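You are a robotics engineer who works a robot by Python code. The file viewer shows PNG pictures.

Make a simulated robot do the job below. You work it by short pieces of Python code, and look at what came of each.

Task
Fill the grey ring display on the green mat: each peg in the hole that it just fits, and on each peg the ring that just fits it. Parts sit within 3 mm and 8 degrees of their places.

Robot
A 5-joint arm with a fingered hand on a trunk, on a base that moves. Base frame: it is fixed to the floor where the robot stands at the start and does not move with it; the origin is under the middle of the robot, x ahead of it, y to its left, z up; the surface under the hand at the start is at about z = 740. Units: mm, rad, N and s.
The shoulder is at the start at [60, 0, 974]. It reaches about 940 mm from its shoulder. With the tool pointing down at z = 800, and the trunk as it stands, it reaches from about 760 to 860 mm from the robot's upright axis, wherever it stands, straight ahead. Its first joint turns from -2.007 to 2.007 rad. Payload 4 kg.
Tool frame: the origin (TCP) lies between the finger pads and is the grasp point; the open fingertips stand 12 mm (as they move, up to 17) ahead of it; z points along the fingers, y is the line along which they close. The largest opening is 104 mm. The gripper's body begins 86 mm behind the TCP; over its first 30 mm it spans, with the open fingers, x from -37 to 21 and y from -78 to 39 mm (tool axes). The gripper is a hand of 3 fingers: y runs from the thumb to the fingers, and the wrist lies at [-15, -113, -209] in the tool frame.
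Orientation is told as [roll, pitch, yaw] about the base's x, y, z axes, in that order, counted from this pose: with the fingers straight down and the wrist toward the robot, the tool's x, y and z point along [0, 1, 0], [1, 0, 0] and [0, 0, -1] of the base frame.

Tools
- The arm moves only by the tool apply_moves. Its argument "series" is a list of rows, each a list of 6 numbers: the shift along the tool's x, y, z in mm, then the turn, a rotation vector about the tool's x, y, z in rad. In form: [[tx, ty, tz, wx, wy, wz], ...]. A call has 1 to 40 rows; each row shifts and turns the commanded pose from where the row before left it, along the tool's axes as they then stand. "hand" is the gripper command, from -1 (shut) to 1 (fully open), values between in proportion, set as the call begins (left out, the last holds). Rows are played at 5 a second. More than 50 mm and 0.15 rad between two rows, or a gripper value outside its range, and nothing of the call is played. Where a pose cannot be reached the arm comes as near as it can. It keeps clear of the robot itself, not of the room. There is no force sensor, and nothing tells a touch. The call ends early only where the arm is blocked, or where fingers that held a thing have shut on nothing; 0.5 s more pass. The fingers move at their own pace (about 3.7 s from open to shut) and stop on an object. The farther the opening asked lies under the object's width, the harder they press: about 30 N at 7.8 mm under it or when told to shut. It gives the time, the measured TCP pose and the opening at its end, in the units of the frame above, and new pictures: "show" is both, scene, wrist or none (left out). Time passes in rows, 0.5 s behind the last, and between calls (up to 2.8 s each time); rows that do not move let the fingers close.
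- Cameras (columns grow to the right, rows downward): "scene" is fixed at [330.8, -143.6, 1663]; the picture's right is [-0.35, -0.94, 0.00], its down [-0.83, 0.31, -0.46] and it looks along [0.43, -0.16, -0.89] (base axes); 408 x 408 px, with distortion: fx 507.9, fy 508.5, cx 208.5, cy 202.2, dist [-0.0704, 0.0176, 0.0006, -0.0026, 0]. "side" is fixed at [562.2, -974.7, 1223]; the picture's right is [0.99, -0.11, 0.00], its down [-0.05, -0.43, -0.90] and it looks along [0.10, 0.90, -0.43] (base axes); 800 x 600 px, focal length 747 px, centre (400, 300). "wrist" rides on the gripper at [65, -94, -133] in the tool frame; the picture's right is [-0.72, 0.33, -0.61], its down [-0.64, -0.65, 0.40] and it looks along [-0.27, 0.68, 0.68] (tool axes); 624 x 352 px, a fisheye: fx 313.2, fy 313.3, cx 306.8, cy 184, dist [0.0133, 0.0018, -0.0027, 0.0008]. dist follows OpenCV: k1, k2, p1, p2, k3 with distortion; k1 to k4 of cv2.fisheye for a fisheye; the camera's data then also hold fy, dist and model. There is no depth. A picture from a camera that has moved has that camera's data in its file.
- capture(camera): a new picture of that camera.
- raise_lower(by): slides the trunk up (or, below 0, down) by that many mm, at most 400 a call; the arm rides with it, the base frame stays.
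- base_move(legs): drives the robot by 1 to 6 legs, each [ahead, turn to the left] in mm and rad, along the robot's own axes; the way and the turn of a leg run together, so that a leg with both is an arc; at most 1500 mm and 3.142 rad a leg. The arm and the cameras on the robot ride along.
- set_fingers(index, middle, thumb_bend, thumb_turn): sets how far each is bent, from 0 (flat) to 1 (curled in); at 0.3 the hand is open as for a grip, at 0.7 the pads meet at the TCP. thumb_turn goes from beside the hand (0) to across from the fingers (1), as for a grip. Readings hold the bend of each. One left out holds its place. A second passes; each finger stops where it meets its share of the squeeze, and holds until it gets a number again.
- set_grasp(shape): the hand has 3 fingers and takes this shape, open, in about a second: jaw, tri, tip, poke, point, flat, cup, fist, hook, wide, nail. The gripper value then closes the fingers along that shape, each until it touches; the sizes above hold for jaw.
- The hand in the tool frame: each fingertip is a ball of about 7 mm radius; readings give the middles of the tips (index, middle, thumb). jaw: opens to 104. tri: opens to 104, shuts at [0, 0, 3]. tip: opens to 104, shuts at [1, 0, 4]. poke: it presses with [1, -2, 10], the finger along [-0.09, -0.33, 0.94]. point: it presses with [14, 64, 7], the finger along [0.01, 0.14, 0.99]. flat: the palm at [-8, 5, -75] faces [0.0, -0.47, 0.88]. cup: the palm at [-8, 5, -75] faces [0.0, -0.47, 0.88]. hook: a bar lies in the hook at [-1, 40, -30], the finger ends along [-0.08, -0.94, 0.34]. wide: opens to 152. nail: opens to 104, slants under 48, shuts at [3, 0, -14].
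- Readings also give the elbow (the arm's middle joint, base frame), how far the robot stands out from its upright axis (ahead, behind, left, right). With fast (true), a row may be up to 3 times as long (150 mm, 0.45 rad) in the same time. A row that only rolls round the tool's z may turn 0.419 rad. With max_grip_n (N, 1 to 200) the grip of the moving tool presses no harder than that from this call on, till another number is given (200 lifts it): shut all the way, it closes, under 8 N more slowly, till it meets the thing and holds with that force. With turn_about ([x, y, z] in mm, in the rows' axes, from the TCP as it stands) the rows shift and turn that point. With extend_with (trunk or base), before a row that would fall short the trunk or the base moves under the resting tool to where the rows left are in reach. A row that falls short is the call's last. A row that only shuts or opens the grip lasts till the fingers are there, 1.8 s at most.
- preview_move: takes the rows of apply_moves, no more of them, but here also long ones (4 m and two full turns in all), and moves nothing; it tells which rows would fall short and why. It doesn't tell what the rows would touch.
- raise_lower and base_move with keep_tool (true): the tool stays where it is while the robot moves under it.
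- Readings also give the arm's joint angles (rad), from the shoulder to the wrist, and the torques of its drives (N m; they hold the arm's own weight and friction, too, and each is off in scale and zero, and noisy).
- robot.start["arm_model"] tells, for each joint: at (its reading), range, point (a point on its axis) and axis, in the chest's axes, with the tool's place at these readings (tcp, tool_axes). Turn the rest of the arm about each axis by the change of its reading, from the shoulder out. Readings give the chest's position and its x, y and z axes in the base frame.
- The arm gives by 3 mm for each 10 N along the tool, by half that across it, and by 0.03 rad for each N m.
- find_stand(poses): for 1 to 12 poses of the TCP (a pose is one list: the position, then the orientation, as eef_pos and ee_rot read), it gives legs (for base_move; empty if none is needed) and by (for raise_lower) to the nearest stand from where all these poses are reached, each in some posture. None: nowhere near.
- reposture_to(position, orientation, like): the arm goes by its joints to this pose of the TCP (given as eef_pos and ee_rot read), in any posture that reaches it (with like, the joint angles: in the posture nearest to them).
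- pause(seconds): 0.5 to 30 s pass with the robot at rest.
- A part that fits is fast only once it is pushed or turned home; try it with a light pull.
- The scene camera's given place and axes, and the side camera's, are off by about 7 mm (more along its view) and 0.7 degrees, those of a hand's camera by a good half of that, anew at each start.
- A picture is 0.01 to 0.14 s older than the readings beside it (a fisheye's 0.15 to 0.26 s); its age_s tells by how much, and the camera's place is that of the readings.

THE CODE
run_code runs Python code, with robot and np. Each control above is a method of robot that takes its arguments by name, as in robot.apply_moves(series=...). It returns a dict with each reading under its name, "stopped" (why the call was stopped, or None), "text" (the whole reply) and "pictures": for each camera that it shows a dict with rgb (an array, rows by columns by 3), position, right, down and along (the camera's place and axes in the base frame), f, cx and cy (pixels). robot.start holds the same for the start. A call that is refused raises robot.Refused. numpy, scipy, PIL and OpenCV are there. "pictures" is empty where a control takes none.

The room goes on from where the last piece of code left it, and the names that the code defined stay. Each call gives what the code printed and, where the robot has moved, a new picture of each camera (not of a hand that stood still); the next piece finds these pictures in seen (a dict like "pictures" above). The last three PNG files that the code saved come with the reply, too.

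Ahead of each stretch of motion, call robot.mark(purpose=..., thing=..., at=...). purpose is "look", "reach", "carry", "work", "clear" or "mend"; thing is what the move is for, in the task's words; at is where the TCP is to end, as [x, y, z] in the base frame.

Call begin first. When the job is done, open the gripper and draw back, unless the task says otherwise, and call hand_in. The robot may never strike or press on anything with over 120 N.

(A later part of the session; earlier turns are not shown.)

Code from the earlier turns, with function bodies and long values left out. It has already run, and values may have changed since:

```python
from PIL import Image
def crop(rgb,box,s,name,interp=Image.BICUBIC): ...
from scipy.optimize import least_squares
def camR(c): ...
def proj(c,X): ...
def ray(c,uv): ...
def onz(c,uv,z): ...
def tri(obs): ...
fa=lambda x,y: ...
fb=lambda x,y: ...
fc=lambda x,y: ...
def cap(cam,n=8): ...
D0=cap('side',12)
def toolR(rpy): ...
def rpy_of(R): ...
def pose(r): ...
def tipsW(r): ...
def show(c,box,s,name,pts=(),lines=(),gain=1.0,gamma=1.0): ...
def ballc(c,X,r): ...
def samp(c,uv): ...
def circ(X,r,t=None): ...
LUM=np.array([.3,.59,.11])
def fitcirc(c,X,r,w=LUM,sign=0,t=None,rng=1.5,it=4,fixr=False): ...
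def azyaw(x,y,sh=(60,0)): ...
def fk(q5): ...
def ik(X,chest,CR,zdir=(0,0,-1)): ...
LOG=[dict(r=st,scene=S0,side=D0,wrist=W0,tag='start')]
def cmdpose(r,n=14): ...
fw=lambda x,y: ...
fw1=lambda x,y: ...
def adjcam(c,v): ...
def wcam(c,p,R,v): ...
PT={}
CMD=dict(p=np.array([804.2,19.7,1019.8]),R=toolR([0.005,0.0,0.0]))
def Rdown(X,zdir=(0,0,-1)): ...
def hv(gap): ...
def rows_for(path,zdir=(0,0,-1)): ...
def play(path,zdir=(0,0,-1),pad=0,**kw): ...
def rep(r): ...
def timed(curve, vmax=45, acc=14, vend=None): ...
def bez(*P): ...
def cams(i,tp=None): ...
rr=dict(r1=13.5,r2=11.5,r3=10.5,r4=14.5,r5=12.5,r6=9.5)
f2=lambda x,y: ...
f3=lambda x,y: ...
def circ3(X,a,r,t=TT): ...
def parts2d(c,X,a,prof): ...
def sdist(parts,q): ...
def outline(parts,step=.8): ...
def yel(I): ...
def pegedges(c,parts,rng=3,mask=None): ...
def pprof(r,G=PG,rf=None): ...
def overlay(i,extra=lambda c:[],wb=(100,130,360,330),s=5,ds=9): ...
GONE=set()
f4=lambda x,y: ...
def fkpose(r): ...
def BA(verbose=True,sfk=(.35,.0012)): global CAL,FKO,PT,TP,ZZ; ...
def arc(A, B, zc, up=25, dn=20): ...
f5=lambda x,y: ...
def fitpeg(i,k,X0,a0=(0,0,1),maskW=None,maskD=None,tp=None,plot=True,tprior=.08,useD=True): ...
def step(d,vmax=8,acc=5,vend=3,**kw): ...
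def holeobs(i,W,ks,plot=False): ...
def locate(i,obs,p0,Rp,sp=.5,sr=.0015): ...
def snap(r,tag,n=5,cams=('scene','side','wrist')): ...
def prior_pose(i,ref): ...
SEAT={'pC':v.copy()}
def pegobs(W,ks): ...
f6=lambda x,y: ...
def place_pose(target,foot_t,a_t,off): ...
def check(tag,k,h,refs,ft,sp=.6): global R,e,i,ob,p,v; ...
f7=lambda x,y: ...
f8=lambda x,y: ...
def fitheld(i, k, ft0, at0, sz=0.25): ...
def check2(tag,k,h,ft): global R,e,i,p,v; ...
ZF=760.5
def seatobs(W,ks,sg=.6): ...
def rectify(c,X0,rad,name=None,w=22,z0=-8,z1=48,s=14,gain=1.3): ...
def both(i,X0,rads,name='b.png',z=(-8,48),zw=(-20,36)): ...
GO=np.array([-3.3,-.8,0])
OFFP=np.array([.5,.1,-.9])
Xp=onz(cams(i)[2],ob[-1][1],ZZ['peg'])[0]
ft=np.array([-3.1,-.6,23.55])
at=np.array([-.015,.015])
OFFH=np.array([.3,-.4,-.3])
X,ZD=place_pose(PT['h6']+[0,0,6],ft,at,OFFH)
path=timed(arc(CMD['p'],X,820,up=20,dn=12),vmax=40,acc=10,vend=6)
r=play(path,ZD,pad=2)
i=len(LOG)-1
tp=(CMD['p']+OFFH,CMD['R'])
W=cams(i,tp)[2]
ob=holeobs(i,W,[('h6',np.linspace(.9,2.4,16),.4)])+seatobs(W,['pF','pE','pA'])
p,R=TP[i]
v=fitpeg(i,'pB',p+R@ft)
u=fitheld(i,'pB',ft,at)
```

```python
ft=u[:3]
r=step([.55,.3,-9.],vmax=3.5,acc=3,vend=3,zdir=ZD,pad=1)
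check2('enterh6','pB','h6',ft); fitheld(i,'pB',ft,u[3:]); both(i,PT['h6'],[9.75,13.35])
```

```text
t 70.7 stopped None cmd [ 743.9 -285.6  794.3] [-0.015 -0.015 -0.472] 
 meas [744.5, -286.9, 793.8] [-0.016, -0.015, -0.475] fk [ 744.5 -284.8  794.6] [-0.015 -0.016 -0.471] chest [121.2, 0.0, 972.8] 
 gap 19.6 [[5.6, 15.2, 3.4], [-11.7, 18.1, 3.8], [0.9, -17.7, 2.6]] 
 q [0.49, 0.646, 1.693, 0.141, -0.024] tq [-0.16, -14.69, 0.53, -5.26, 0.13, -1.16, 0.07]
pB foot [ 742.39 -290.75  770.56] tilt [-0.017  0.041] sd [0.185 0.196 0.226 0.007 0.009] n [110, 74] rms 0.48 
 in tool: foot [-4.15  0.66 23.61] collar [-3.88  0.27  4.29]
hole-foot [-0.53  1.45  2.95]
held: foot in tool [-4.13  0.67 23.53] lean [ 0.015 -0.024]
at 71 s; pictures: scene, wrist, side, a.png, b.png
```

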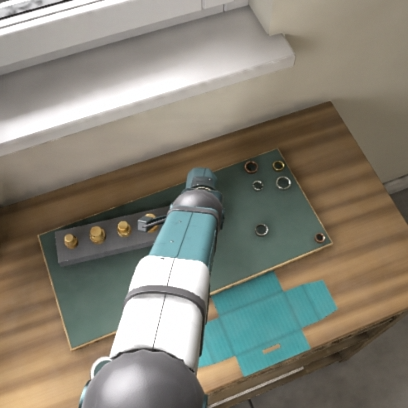

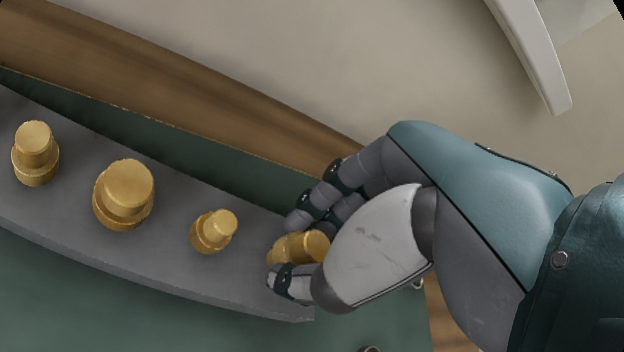

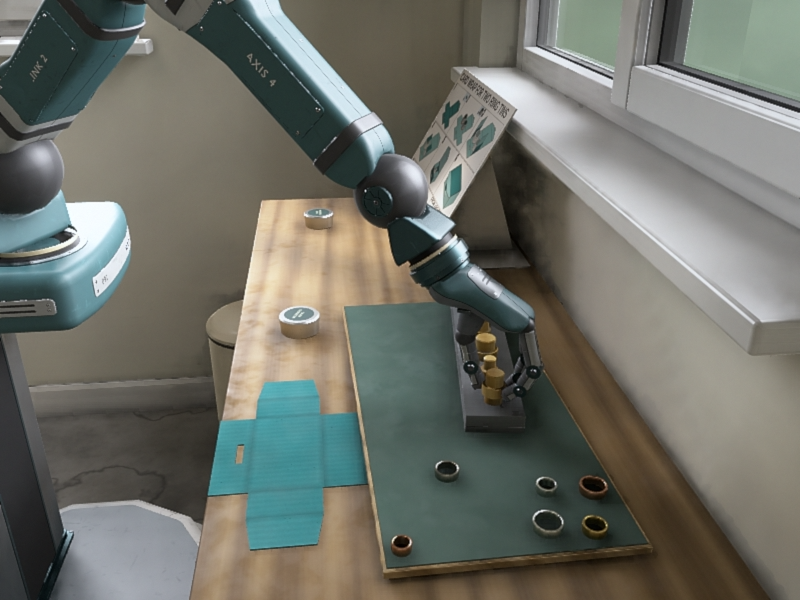

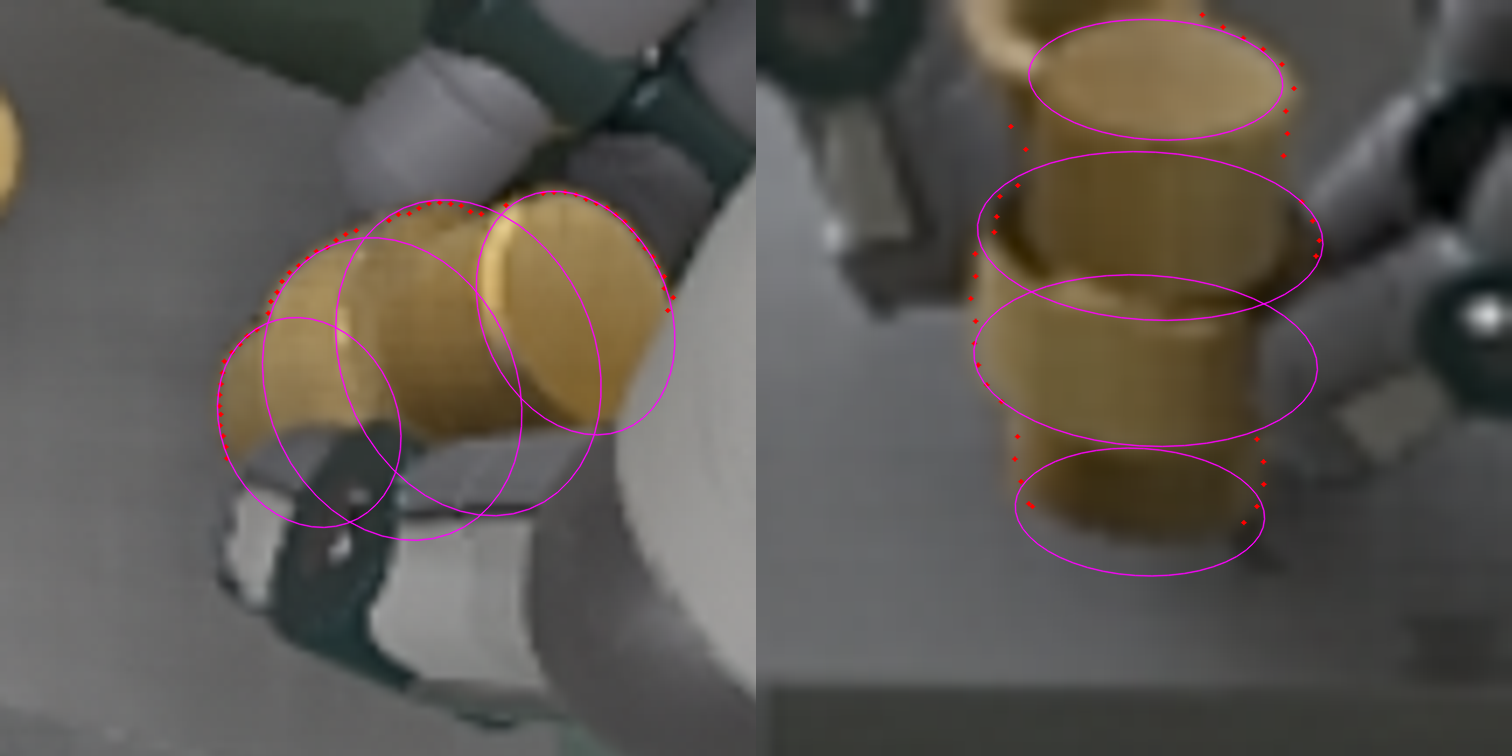

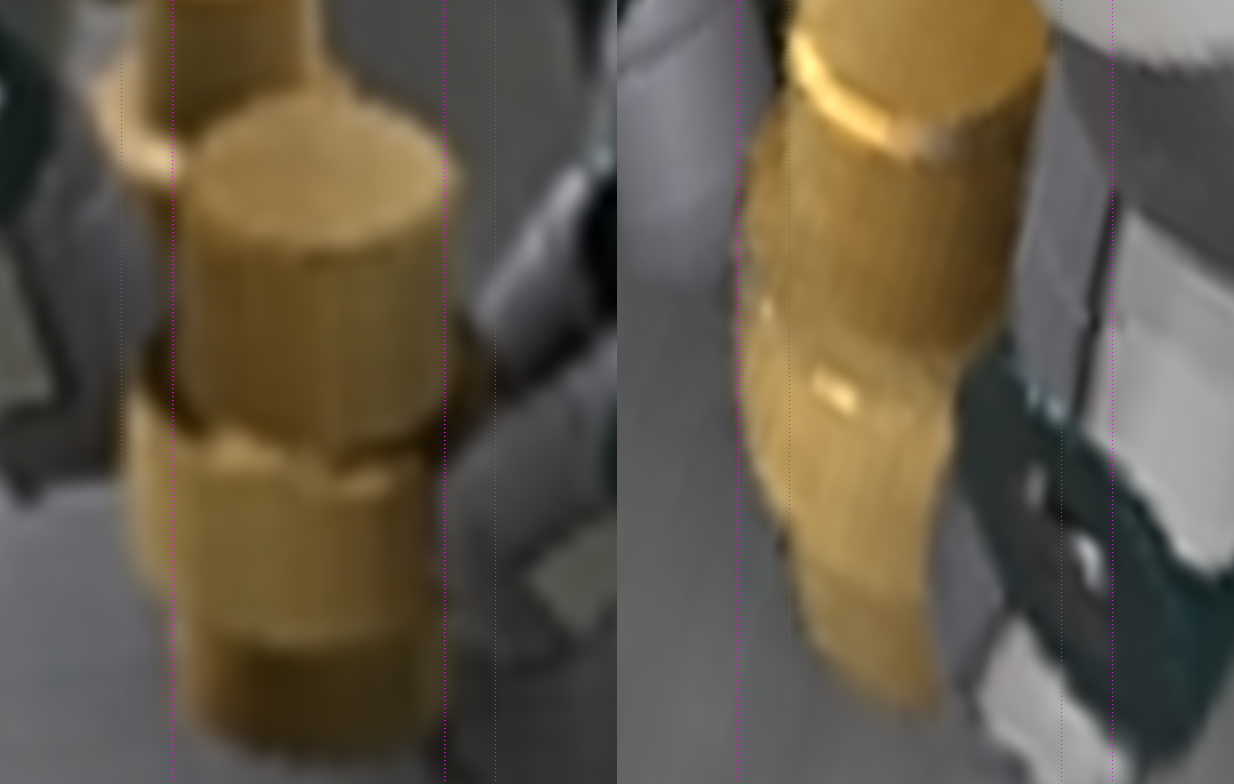

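```python
r=step([-.2,0,-6.2],vmax=3.5,acc=3,vend=3,zdir=ZD)
robot.mark(purpose='clear',thing='19 mm peg',at=[float(CMD['p'][0]),float(CMD['p'][1]),822])
r=robot.apply_moves(series=[[0.]*6],hand=hv(36)); rep(r)
e=snap(r,'relh6'); i=len(LOG)-1
tp=prior_pose(i,i-1); W=cams(i,tp)[2]
ob=seatobs(W,['pF','pE','pA']); locate(i,ob,*tp,sp=.8,sr=.002)
v=fitpeg(i,'pB',np.r_[PT['h6'][:2],ZF]); print('hole-foot',(PT['h6']-v[:3]).round(2)); SEAT['pB']=v.copy()
def fitridge(c,X,r,rng=2.,t=None):
    X=np.array(X,float)
    if t is None: t=np.linspace(0,2*np.pi,72,endpoint=False)
    for k in range(4):
        p=proj(c,circ(X,r,t)); tg=proj(c,circ(X,r,t+1e-3))-p; n=np.c_[tg[:,1],-tg[:,0]]; n/=np.linalg.norm(n,axis=1)[:,None]
        s=np.arange(-rng,rng+.01,.05); I=samp(c,p[:,None]+n[:,None]*s[None,:,None])@LUM; j=I.argmax(1); e=p+n*s[j][:,None]; ok=(j>0)&(j<len(s)-1)
        o=least_squares(lambda v:(np.sum((proj(c,circ([v[0],v[1],X[2]],v[2],t))-e)*n,1))[ok],[X[0],X[1],r],loss='soft_l1',f_scale=.3); X[:2]=o.x[:2]; r=o.x[2]
    return X,r
tags={e['tag']:j for j,e in enumerate(LOG)}
for k in rr:
    out=[]
    for tg in ('hoverC','atC','hoverD'):
        if k=='r6' and tg!='hoverD' or (k=='r5' and tg=='atC' and False): continue
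        X,rad=fitridge(cams(tags[tg])[2],PT[k],rr[k]-1.4); out.append((round(2*rad,1),(X-PT[k])[:2].round(1)))
    X,rad=fitridge(cams(i)[1],PT[k],rr[k]-1.4,1.5); out.append((round(2*rad,1),(X-PT[k])[:2].round(1)))
    print(k,PT[k].round(1),out)
D=cams(i)[1]
show(D,(380,450,620,565),6,'b.png',lines=[proj(D,circ(PT[k]-[0,0,dz],rr[k]-.2,np.linspace(np.pi,2*np.pi,25) if dz else None)) for k in rr for dz in (0,9)],gamma=.7)
```

```text
t 71.6 stopped None cmd [ 743.7 -285.6  788.1] [-0.015 -0.015 -0.472] 
 meas [743.6, -286.1, 787.4] [-0.016, -0.015, -0.475] fk [ 744.3 -284.6  786.7] [-0.015 -0.015 -0.471] chest [121.2, 0.0, 972.8] 
 gap 19.6 [[5.6, 15.2, 3.4], [-11.7, 18.1, 3.8], [0.9, -17.7, 2.6]] 
 q [0.49, 0.66, 1.695, 0.126, -0.024] tq [0.1, -14.75, 0.98, -5.05, 0.08, -1.28, 0.12]
t 72.6 stopped None cmd [ 743.7 -285.6  788.1] [-0.015 -0.015 -0.472] 
 meas [743.6, -286.1, 787.6] [-0.016, -0.015, -0.475] fk [ 744.4 -284.7  787.9] [-0.015 -0.016 -0.471] chest [121.2, 0.0, 972.8] 
 gap 34.7 [[5.7, 24.9, 4.4], [-11.1, 25.4, 4.0], [-0.4, -25.3, 2.8]] 
 q [0.49, 0.658, 1.695, 0.127, -0.024] tq [0.19, -14.62, 0.77, -4.85, 0.06, -1.09, 0.11]
located [ 744.01 -286.47  787.59] vs prior [ 0.66 -0.17 -0.3 ] [ 0.0004 -0.     -0.0013] minus cmd [ 0.3  -0.83 -0.52] res [ 0.6 -0.8  0.1  0.5 -0.7  0.2]
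pB foot [ 741.55 -289.37  760.23] tilt [ 0.011 -0.022] sd [0.229 0.361 0.187 0.009 0.015] n [130, 71] rms 0.38 
 in tool: foot [-3.31 -1.25 27.4 ] collar [-3.87 -0.61  8.12]
hole-foot [ 0.31  0.07 13.28]
r1 [ 809.7 -423.2  760.6] [(np.float64(24.1), array([ 0.4, -0. ])), (np.float64(24.2), array([0.2, 0.2])), (np.float64(24.3), array([0.3, 0.4])), (np.float64(24.1), array([ 0.1, -1.2]))]
r2 [ 792.3 -475.8  760.6] [(np.float64(20.4), array([ 0.1, -0.1])), (np.float64(20.2), array([ 0.3, -0. ])), (np.float64(20.3), array([0.4, 0.3])), (np.float64(20.4), array([ 0.1, -1.4]))]
r3 [ 765.4 -418.   760.6] [(np.float64(18.3), array([0. , 0.2])), (np.float64(18.3), array([0.1, 0.3])), (np.float64(18.2), array([0.2, 0.4])), (np.float64(18.2), array([ 0.2, -0.8]))]
r4 [ 751.9 -467.5  760.6] [(np.float64(26.2), array([ 0.1, -0.2])), (np.float64(26.2), array([ 0.2, -0.1])), (np.float64(26.1), array([ 0.4, -0.1])), (np.float64(26.3), array([-0.1, -1.3]))]
r5 [ 674.  -384.5  760.6] [(np.float64(21.8), array([0.6, 0.3])), (np.float64(22.0), array([0.8, 0.3])), (np.float64(22.4), array([0.7, 0.3])), (np.float64(22.1), array([ 0.7, -0.5]))]
r6 [ 618.2 -480.1  760.6] [(np.float64(16.1), array([-0.1, -1.1])), (np.float64(16.1), array([ 0.3, -0.9]))]
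at 73 s; pictures: scene, wrist, side, a.png, b.png
```

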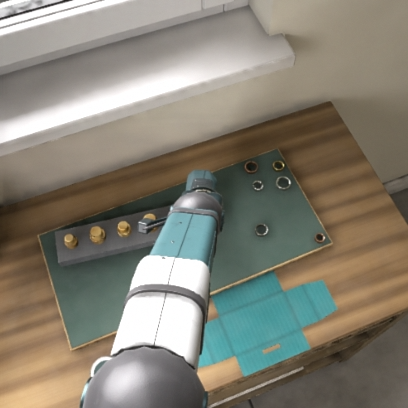

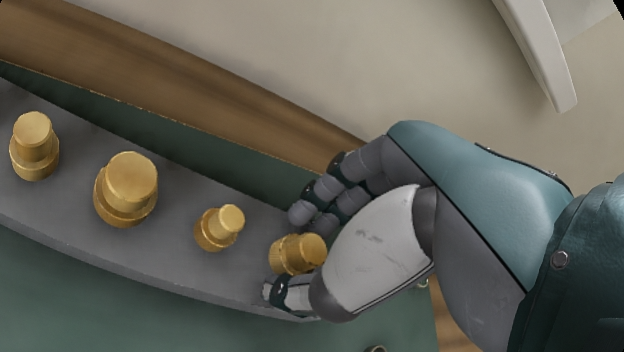

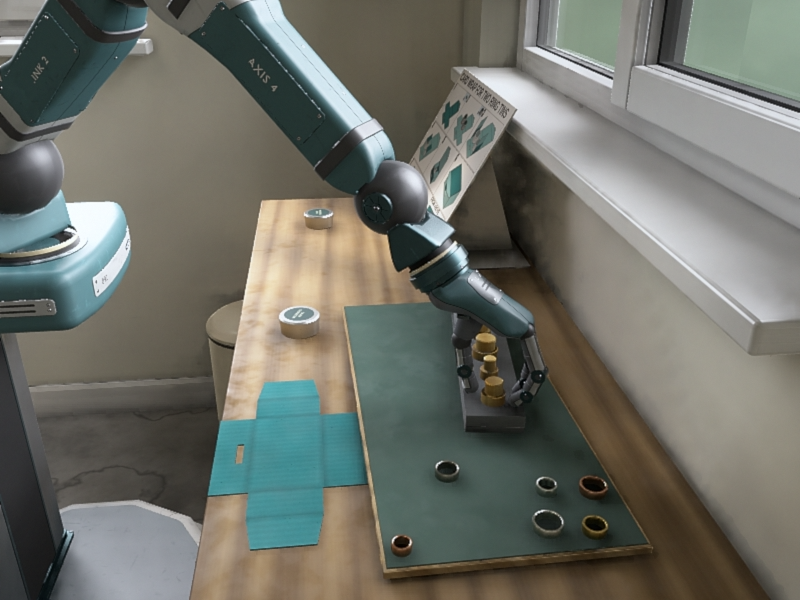

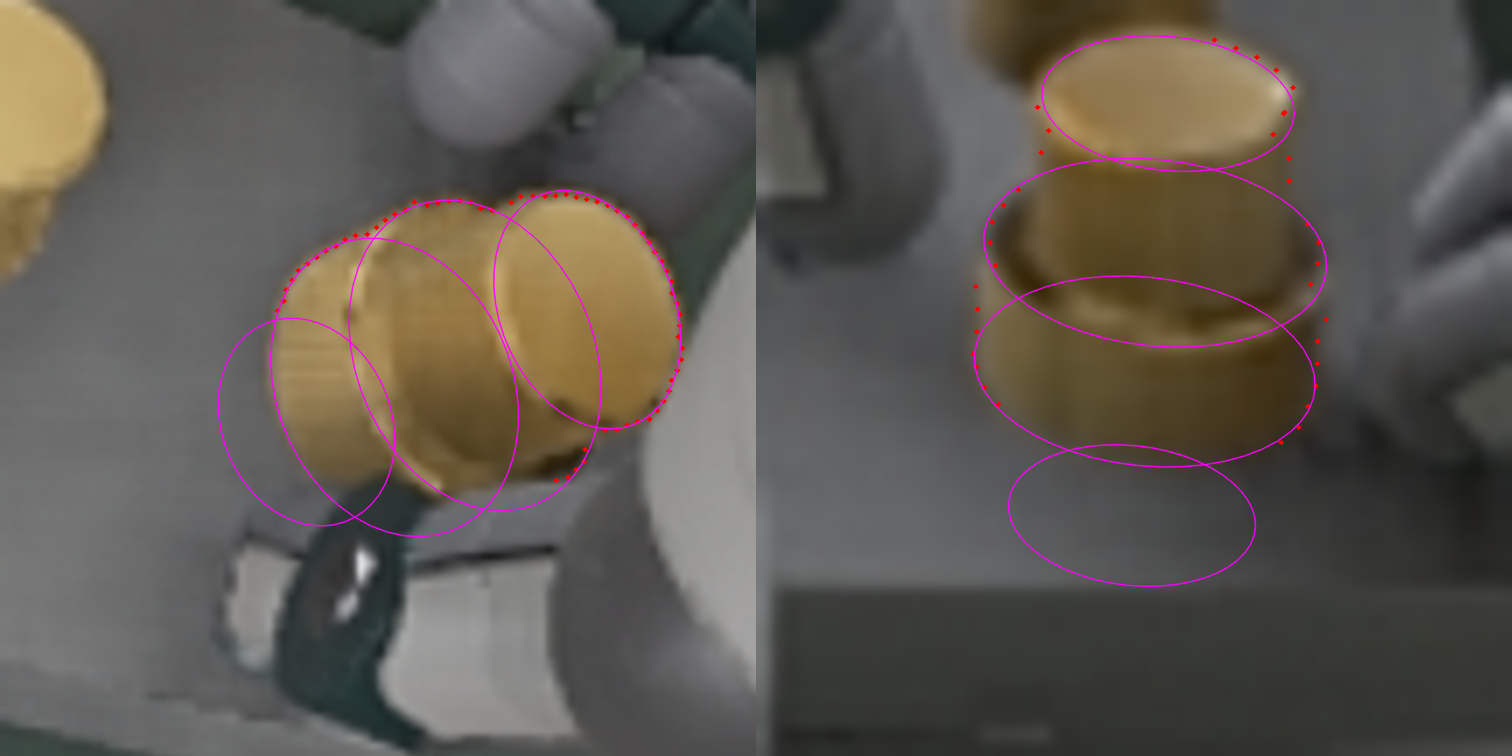

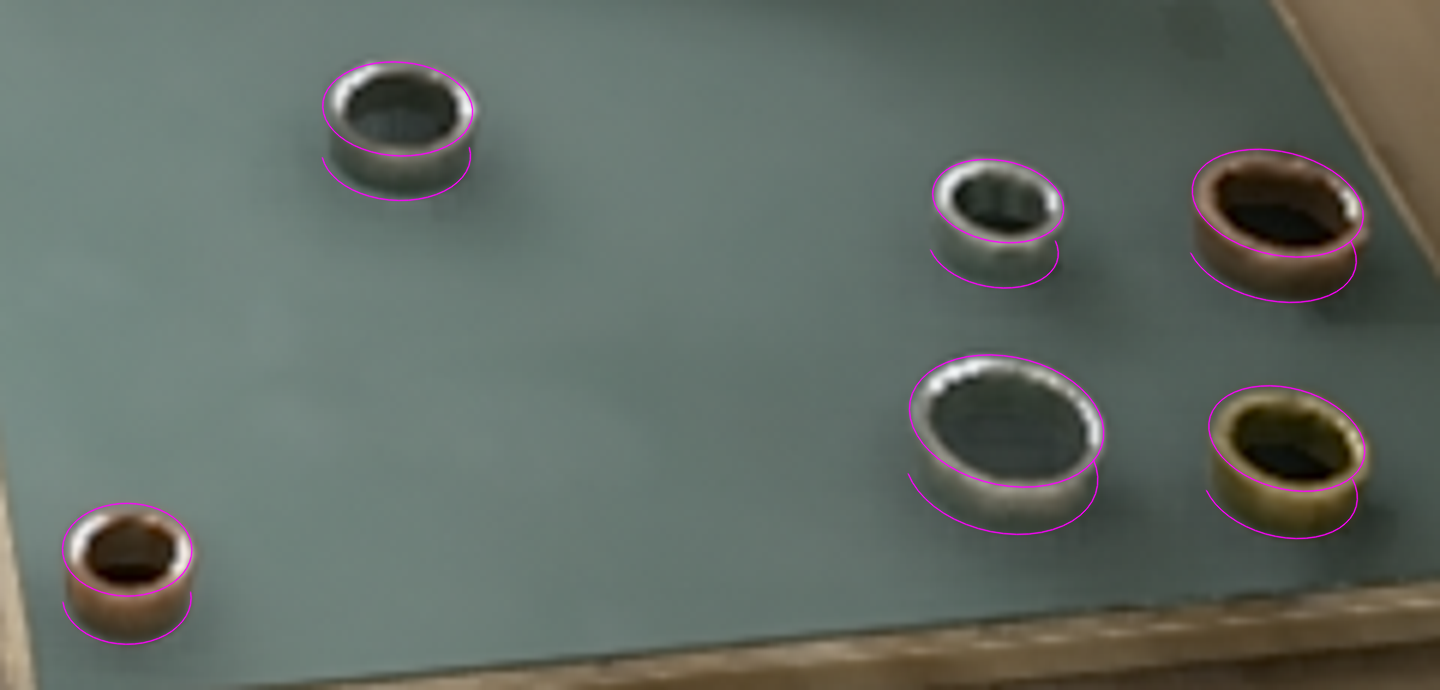

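```python
for k,d in dict(r1=(.3,0),r2=(.25,-.1),r3=(.1,.1),r4=(.2,-.3),r5=(.7,.15),r6=(.1,-.9)).items(): PT[k][:2]+=d
rm=dict(r1=12.1,r2=10.1,r3=9.1,r4=13.1,r5=11.1,r6=8.1); RH=9.
GO=np.array([-3.5,-.8,0]); OFFP=np.array([.4,.2,-1.])
X=np.r_[PT['r5'][:2],763.6]; X=X-Rdown(X)@GO-OFFP
robot.mark(purpose='reach',thing='ring for the 19 mm peg',at=[float(a) for a in X])
path=timed(arc(CMD['p'],X,824,up=10,dn=30),vmax=40,acc=11,vend=5); print(len(path))
r=play(path,hand=hv(36),pad=2)
e=snap(r,'atr5'); i=len(LOG)-1
def ringobs(W,ks,t=None):
    return [(k,proj(W,fitridge(W,PT[k],rm[k],2.5,t)[0])[0],.4) for k in ks]
TP[i]=(CMD['p']+OFFP,CMD['R']); W=cams(i)[2]
ob=ringobs(W,['r1','r3','r5'])+seatobs(W,['pB'])
locate(i,ob,*TP[i],sp=.8,sr=.002)
p,R=TP[i]; print('ring top in tool',R.T@(PT['r5']-p))
overlay(i,wb=(180,90,380,330),s=4,ds=9)
```

```text
11
t 75.3 stopped None cmd [ 677.1 -382.4  764.6] [ 0.    0.   -0.68] 
 meas [677.8, -382.8, 764.1] [0.001, -0.002, -0.684] fk [ 677.5 -381.6  764.1] [ 0.002 -0.001 -0.681] chest [121.2, -0.1, 972.8] 
 gap 35.0 [[5.7, 24.9, 4.4], [-11.1, 25.4, 4.0], [-0.4, -25.3, 2.8]] 
 q [0.679, 0.695, 1.707, 0.093, 0.003] tq [-0.15, -15.06, 0.78, -5.11, 0.13, -1.09, 0.01]
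located [ 677.5  -382.74  764.98] vs prior [ 0.01 -0.58  1.38] [-0.001  -0.0014 -0.0038] minus cmd [ 0.41 -0.38  0.38] res [ 1.8  0.4  1.2  0.5 -0.8 -0.7 -0.8 -0.2]
ring top in tool [-3.05499021 -1.187148    4.33549778]
at 75 s; pictures: scene, wrist, side, a.png, b.png
```

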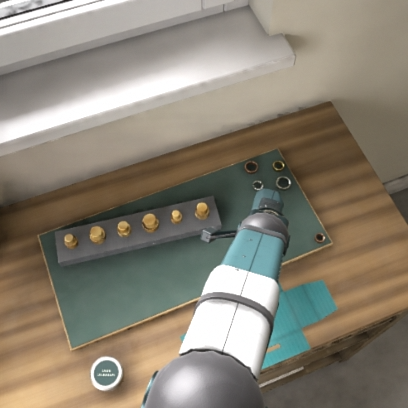

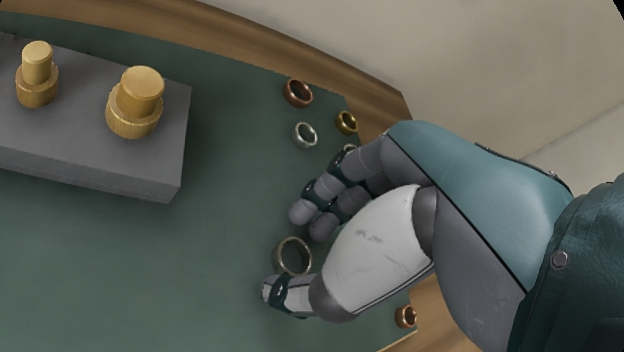

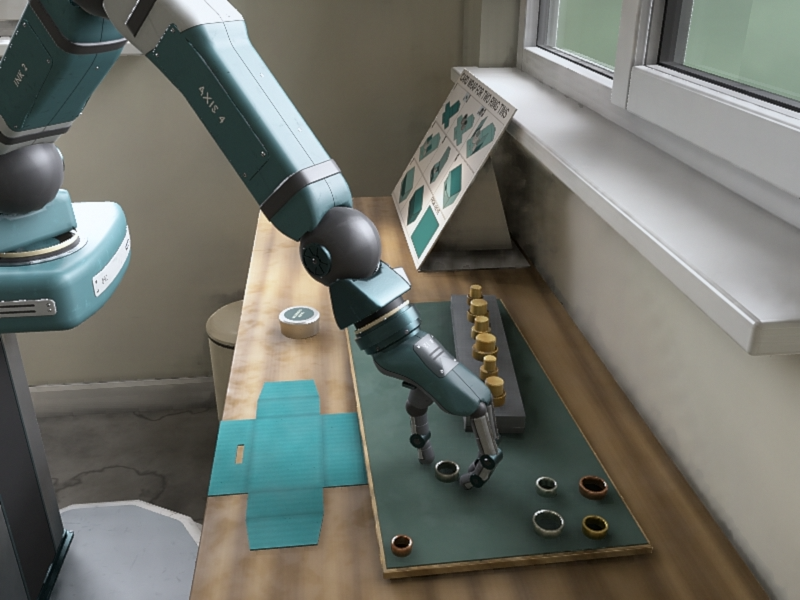

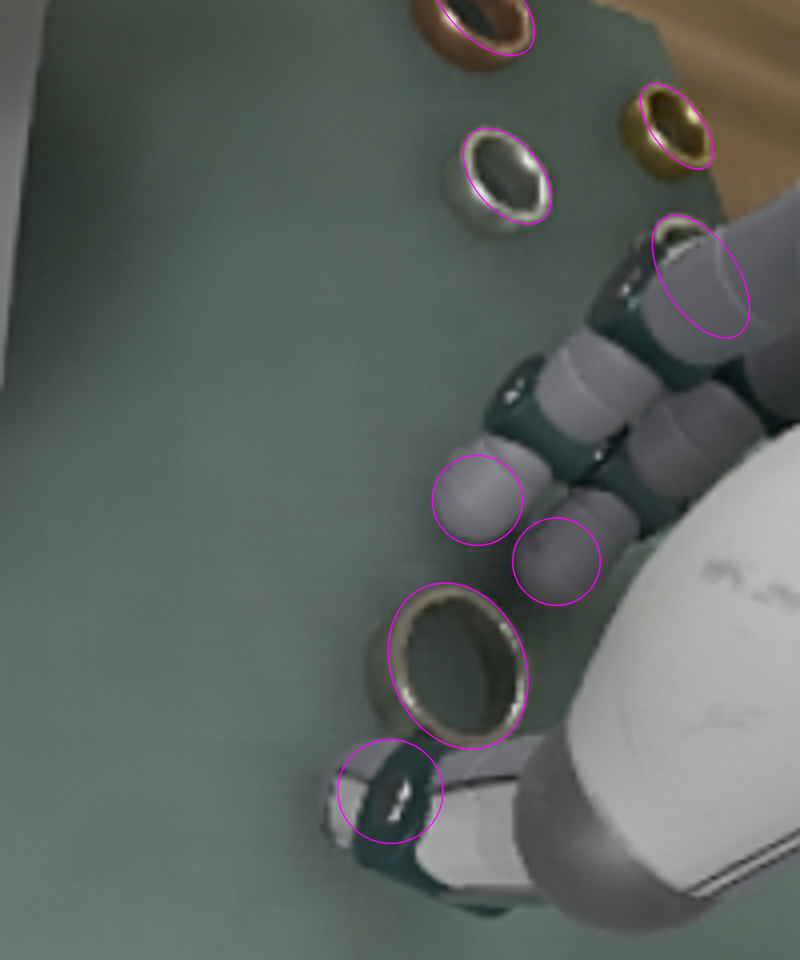

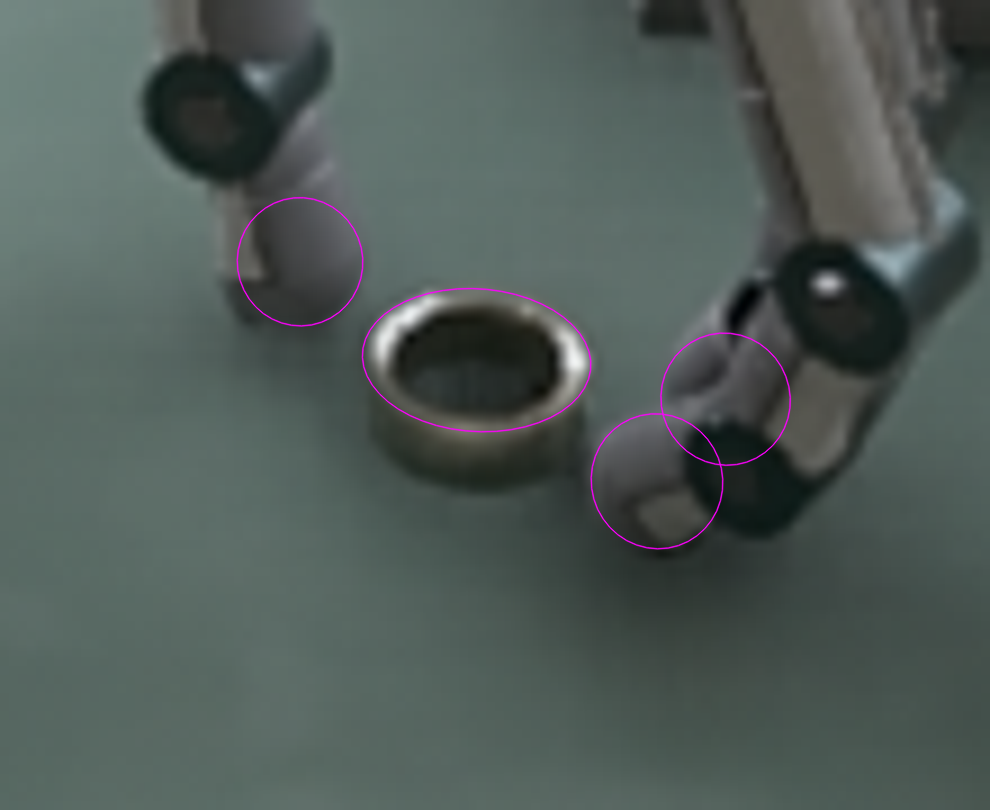

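```python
r=play([CMD['p']+[0,0,-1.8]],pad=6,hand=-1,max_grip_n=6)
e=snap(r,'gripr5',cams=('side','wrist')); i=len(LOG)-1
TP[i]=prior_pose(i,i-1); W=cams(i)[2]
ob=ringobs(W,['r1','r3'])+seatobs(W,['pB','pA'])
locate(i,ob,*TP[i],sp=.8,sr=.002)
def raw(i,X,name='b.png',lines=lambda c:[],gain=1.2):
    S,D,W,p,R=cams(i); ims=[]
    for c,hw,s in((W,42,9),(D,27,14)):
        u=proj(c,X)[0].astype(int); ims.append(show(c,(u[0]-hw,u[1]-hw,u[0]+hw,u[1]+hw),s,None,lines=lines(c),gamma=.8,gain=gain))
    Image.fromarray(np.concatenate(ims,1)).save(name)
raw(i,PT['r5'])
```

```text
t 76.8 stopped None cmd [ 677.1 -382.4  762.8] [ 0.    0.   -0.68] 
 meas [676.4, -382.6, 764.4] [0.001, 0.0, -0.684] fk [ 678.  -382.   764.7] [ 0.002 -0.002 -0.681] chest [120.8, 0.2, 972.8] 
 gap 14.8 [[6.6, 13.0, 3.8], [-11.3, 13.1, 4.7], [-0.2, -20.5, 3.5]] 
 q [0.679, 0.695, 1.705, 0.094, 0.003] tq [-0.32, -13.31, 0.68, -4.42, 0.07, -1.35, 0.06]
located [ 676.87 -381.9   764.16] vs prior [-0.63  0.84  0.98] [ 0.0012  0.0004 -0.0028] minus cmd [-0.22  0.46  1.36] res [ 0.6  1.2 -0.   0.5 -0.5 -0.7 -0.3 -0.6]
at 77 s; pictures: scene, wrist, side, b.png
```

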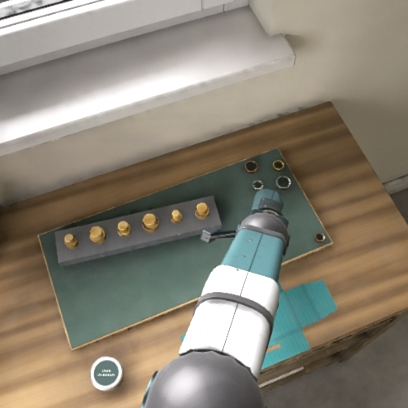

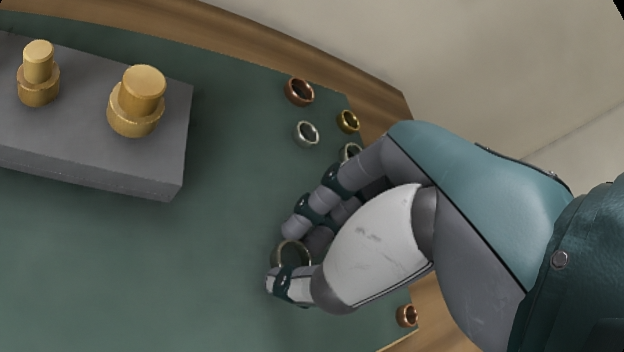

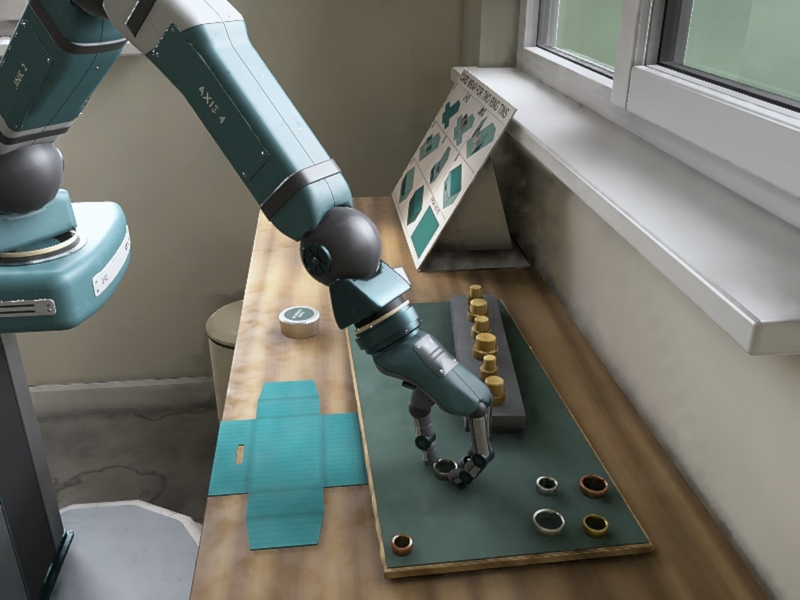

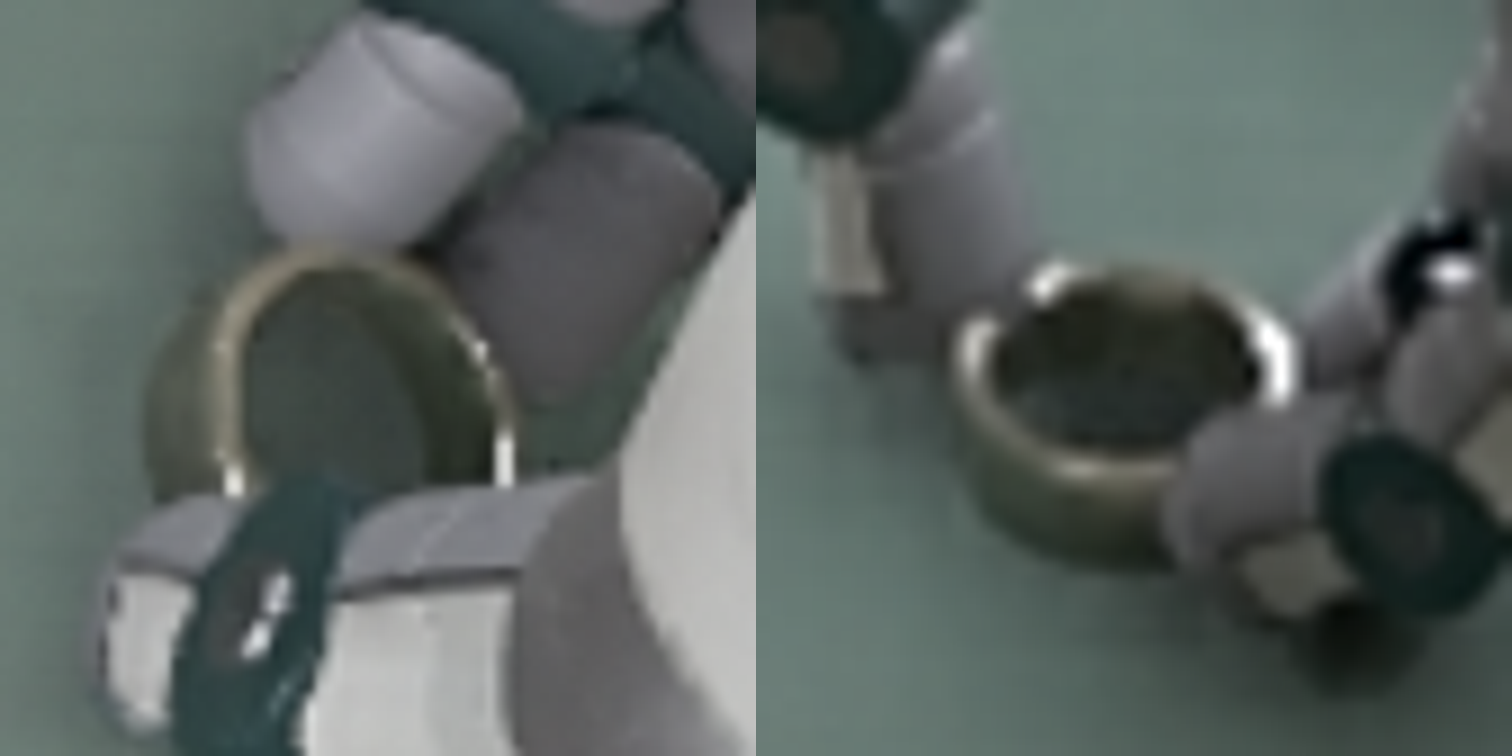

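```python
def shift(c0,c1,box):
    xs,ys=np.meshgrid(np.arange(box[0],box[2])+.5,np.arange(box[1],box[3])+.5); G=np.stack([xs,ys],-1)
    a=(samp(c0,G)@LUM).ravel()
    def f(d):
        b=(samp(c1,G+d)@LUM).ravel(); A=np.c_[b,np.ones_like(b)]; return A@np.linalg.lstsq(A,a,rcond=None)[0]-a
    return least_squares(f,np.zeros(2),diff_step=None,loss='soft_l1',f_scale=5).x
BX=dict(m3=(635,530,660,560),m4=(375,560,400,585),m1=(338,298,358,320),r2=(578,510,612,542),tin=(275,300,325,340),card=(240,530,330,555))
for j,e in enumerate(LOG):
    if j in(2,4,8,10,13,17,20,28,34) or j>len(LOG)-5: print(j,e['tag'],{k:tuple(shift(D0,e['side'],b).round(2).tolist()) for k,b in BX.items()})
```

```text
2 hoverC {'m3': (0.02, 0.08), 'm4': (-0.17, 0.21), 'm1': (-0.04, 0.01), 'r2': (0.01, -0.01), 'tin': (-0.0, -0.01), 'card': (-0.08, 0.03)}
4 gripC {'m3': (0.22, -0.82), 'm4': (-0.25, -0.36), 'm1': (0.03, 0.96), 'r2': (0.08, -0.92), 'tin': (0.0, -0.01), 'card': (-0.39, -0.05)}
8 relh2 {'m3': (0.13, 0.17), 'm4': (-0.05, 0.08), 'm1': (-0.08, 0.05), 'r2': (-0.0, 0.01), 'tin': (0.02, -0.01), 'card': (-0.02, 0.02)}
10 gripF {'m3': (0.32, -1.0), 'm4': (0.09, -0.46), 'm1': (-6.47, -0.79), 'r2': (0.22, -1.05), 'tin': (0.05, -0.01), 'card': (-0.25, -0.13)}
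13 relh3 {'m3': (0.18, 0.16), 'm4': (0.04, 0.08), 'm1': (-0.02, 0.02), 'r2': (0.03, 0.01), 'tin': (0.01, -0.01), 'card': (-0.02, 0.05)}
17 overh1 {'m3': (0.08, 0.13), 'm4': (0.02, 0.01), 'm1': (-0.06, 0.05), 'r2': (0.02, 0.01), 'tin': (0.01, 0.0), 'card': (0.01, 0.03)}
20 atE {'m3': (0.21, 0.02), 'm4': (0.06, 0.28), 'm1': (-5.83, 0.53), 'r2': (0.21, -0.04), 'tin': (20.48, -5.64), 'card': (-0.28, 0.05)}
28 gripA {'m3': (0.21, 0.11), 'm4': (0.2, 0.04), 'm1': (0.02, 0.02), 'r2': (0.26, 0.06), 'tin': (-0.0, -0.01), 'card': (-0.07, 0.01)}
34 overh6 {'m3': (0.32, 0.11), 'm4': (0.21, 0.08), 'm1': (0.03, 0.03), 'r2': (0.36, -0.02), 'tin': (-0.01, -0.0), 'card': (-0.06, 0.06)}
35 enterh6 {'m3': (0.33, 0.11), 'm4': (0.3, 0.02), 'm1': (0.04, -0.01), 'r2': (0.38, -0.01), 'tin': (-0.0, -0.0), 'card': (-0.0, 0.06)}
36 relh6 {'m3': (0.42, 0.15), 'm4': (0.29, 0.09), 'm1': (0.02, 0.03), 'r2': (0.47, 0.01), 'tin': (-0.0, 0.0), 'card': (-0.01, 0.08)}
37 atr5 {'m3': (0.39, 0.03), 'm4': (0.31, 0.1), 'm1': (0.86, -0.6), 'r2': (0.43, -0.03), 'tin': (0.0, -0.0), 'card': (0.32, 0.02)}
38 gripr5 {'m3': (1.06, -1.07), 'm4': (0.81, -0.29), 'm1': (1.65, -0.47), 'r2': (0.9, -1.08), 'tin': (0.0, -0.0), 'card': (0.09, -0.0)}
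at 77 s; pictures: none, as the robot has not moved
```

```python
ZT=799.6; OFFH=np.array([.1,-.6,-.3])
X,ZD=place_pose(np.r_[PT['h6'][:2],ZT+5.5],np.array([-3.3,-2.,12.5]),[0,0],OFFH)
robot.mark(purpose='carry',thing='ring for the 19 mm peg',at=[float(X[0]),float(X[1]),800])
path=timed(arc(CMD['p'],X,830,up=30,dn=10),vmax=40,acc=8,vend=6); print(len(path))
r=play(path,ZD,pad=2); GONE.add('r5')
e=snap(r,'overB'); i=len(LOG)-1
tp=(CMD['p']+OFFH,CMD['R']); W=cams(i,tp)[2]
ob=seatobs(W,['pF','pE','pA']); locate(i,ob,*tp,sp=.8,sr=.002)
raw(i,np.r_[PT['h6'][:2],ZT+5])
print({k:tuple(shift(D0,e['side'],b).round(2).tolist()) for k,b in BX.items()})
```

```text
10
t 79.4 stopped None cmd [ 745.1 -286.7  817.9] [ 0.     0.    -0.494] 
 meas [744.9, -288.7, 817.3] [-0.001, -0.006, -0.493] fk [ 745.6 -285.9  815.7] [-0.002 -0.003 -0.49 ] chest [121.2, 0.0, 972.8] 
 gap 15.0 [[6.6, 13.0, 3.8], [-12.2, 14.1, 5.4], [0.1, -19.3, 3.4]] 
 q [0.492, 0.616, 1.669, 0.208, -0.003] tq [-0.05, -14.53, 1.01, -5.34, 0.05, -1.06, 0.11]
located [ 745.34 -287.61  816.69] vs prior [ 0.15 -0.26 -0.91] [-0.0004  0.     -0.0004] minus cmd [ 0.25 -0.86 -1.21] res [ 0.9 -0.2 -0.   0.6 -0.8 -0.3]
{'m3': (0.58, 0.06), 'm4': (0.67, 0.17), 'm1': (0.02, 0.06), 'r2': (0.6, 0.04), 'tin': (-0.01, 0.0), 'card': (0.19, 0.15)}
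at 79 s; pictures: scene, wrist, side, b.png
```

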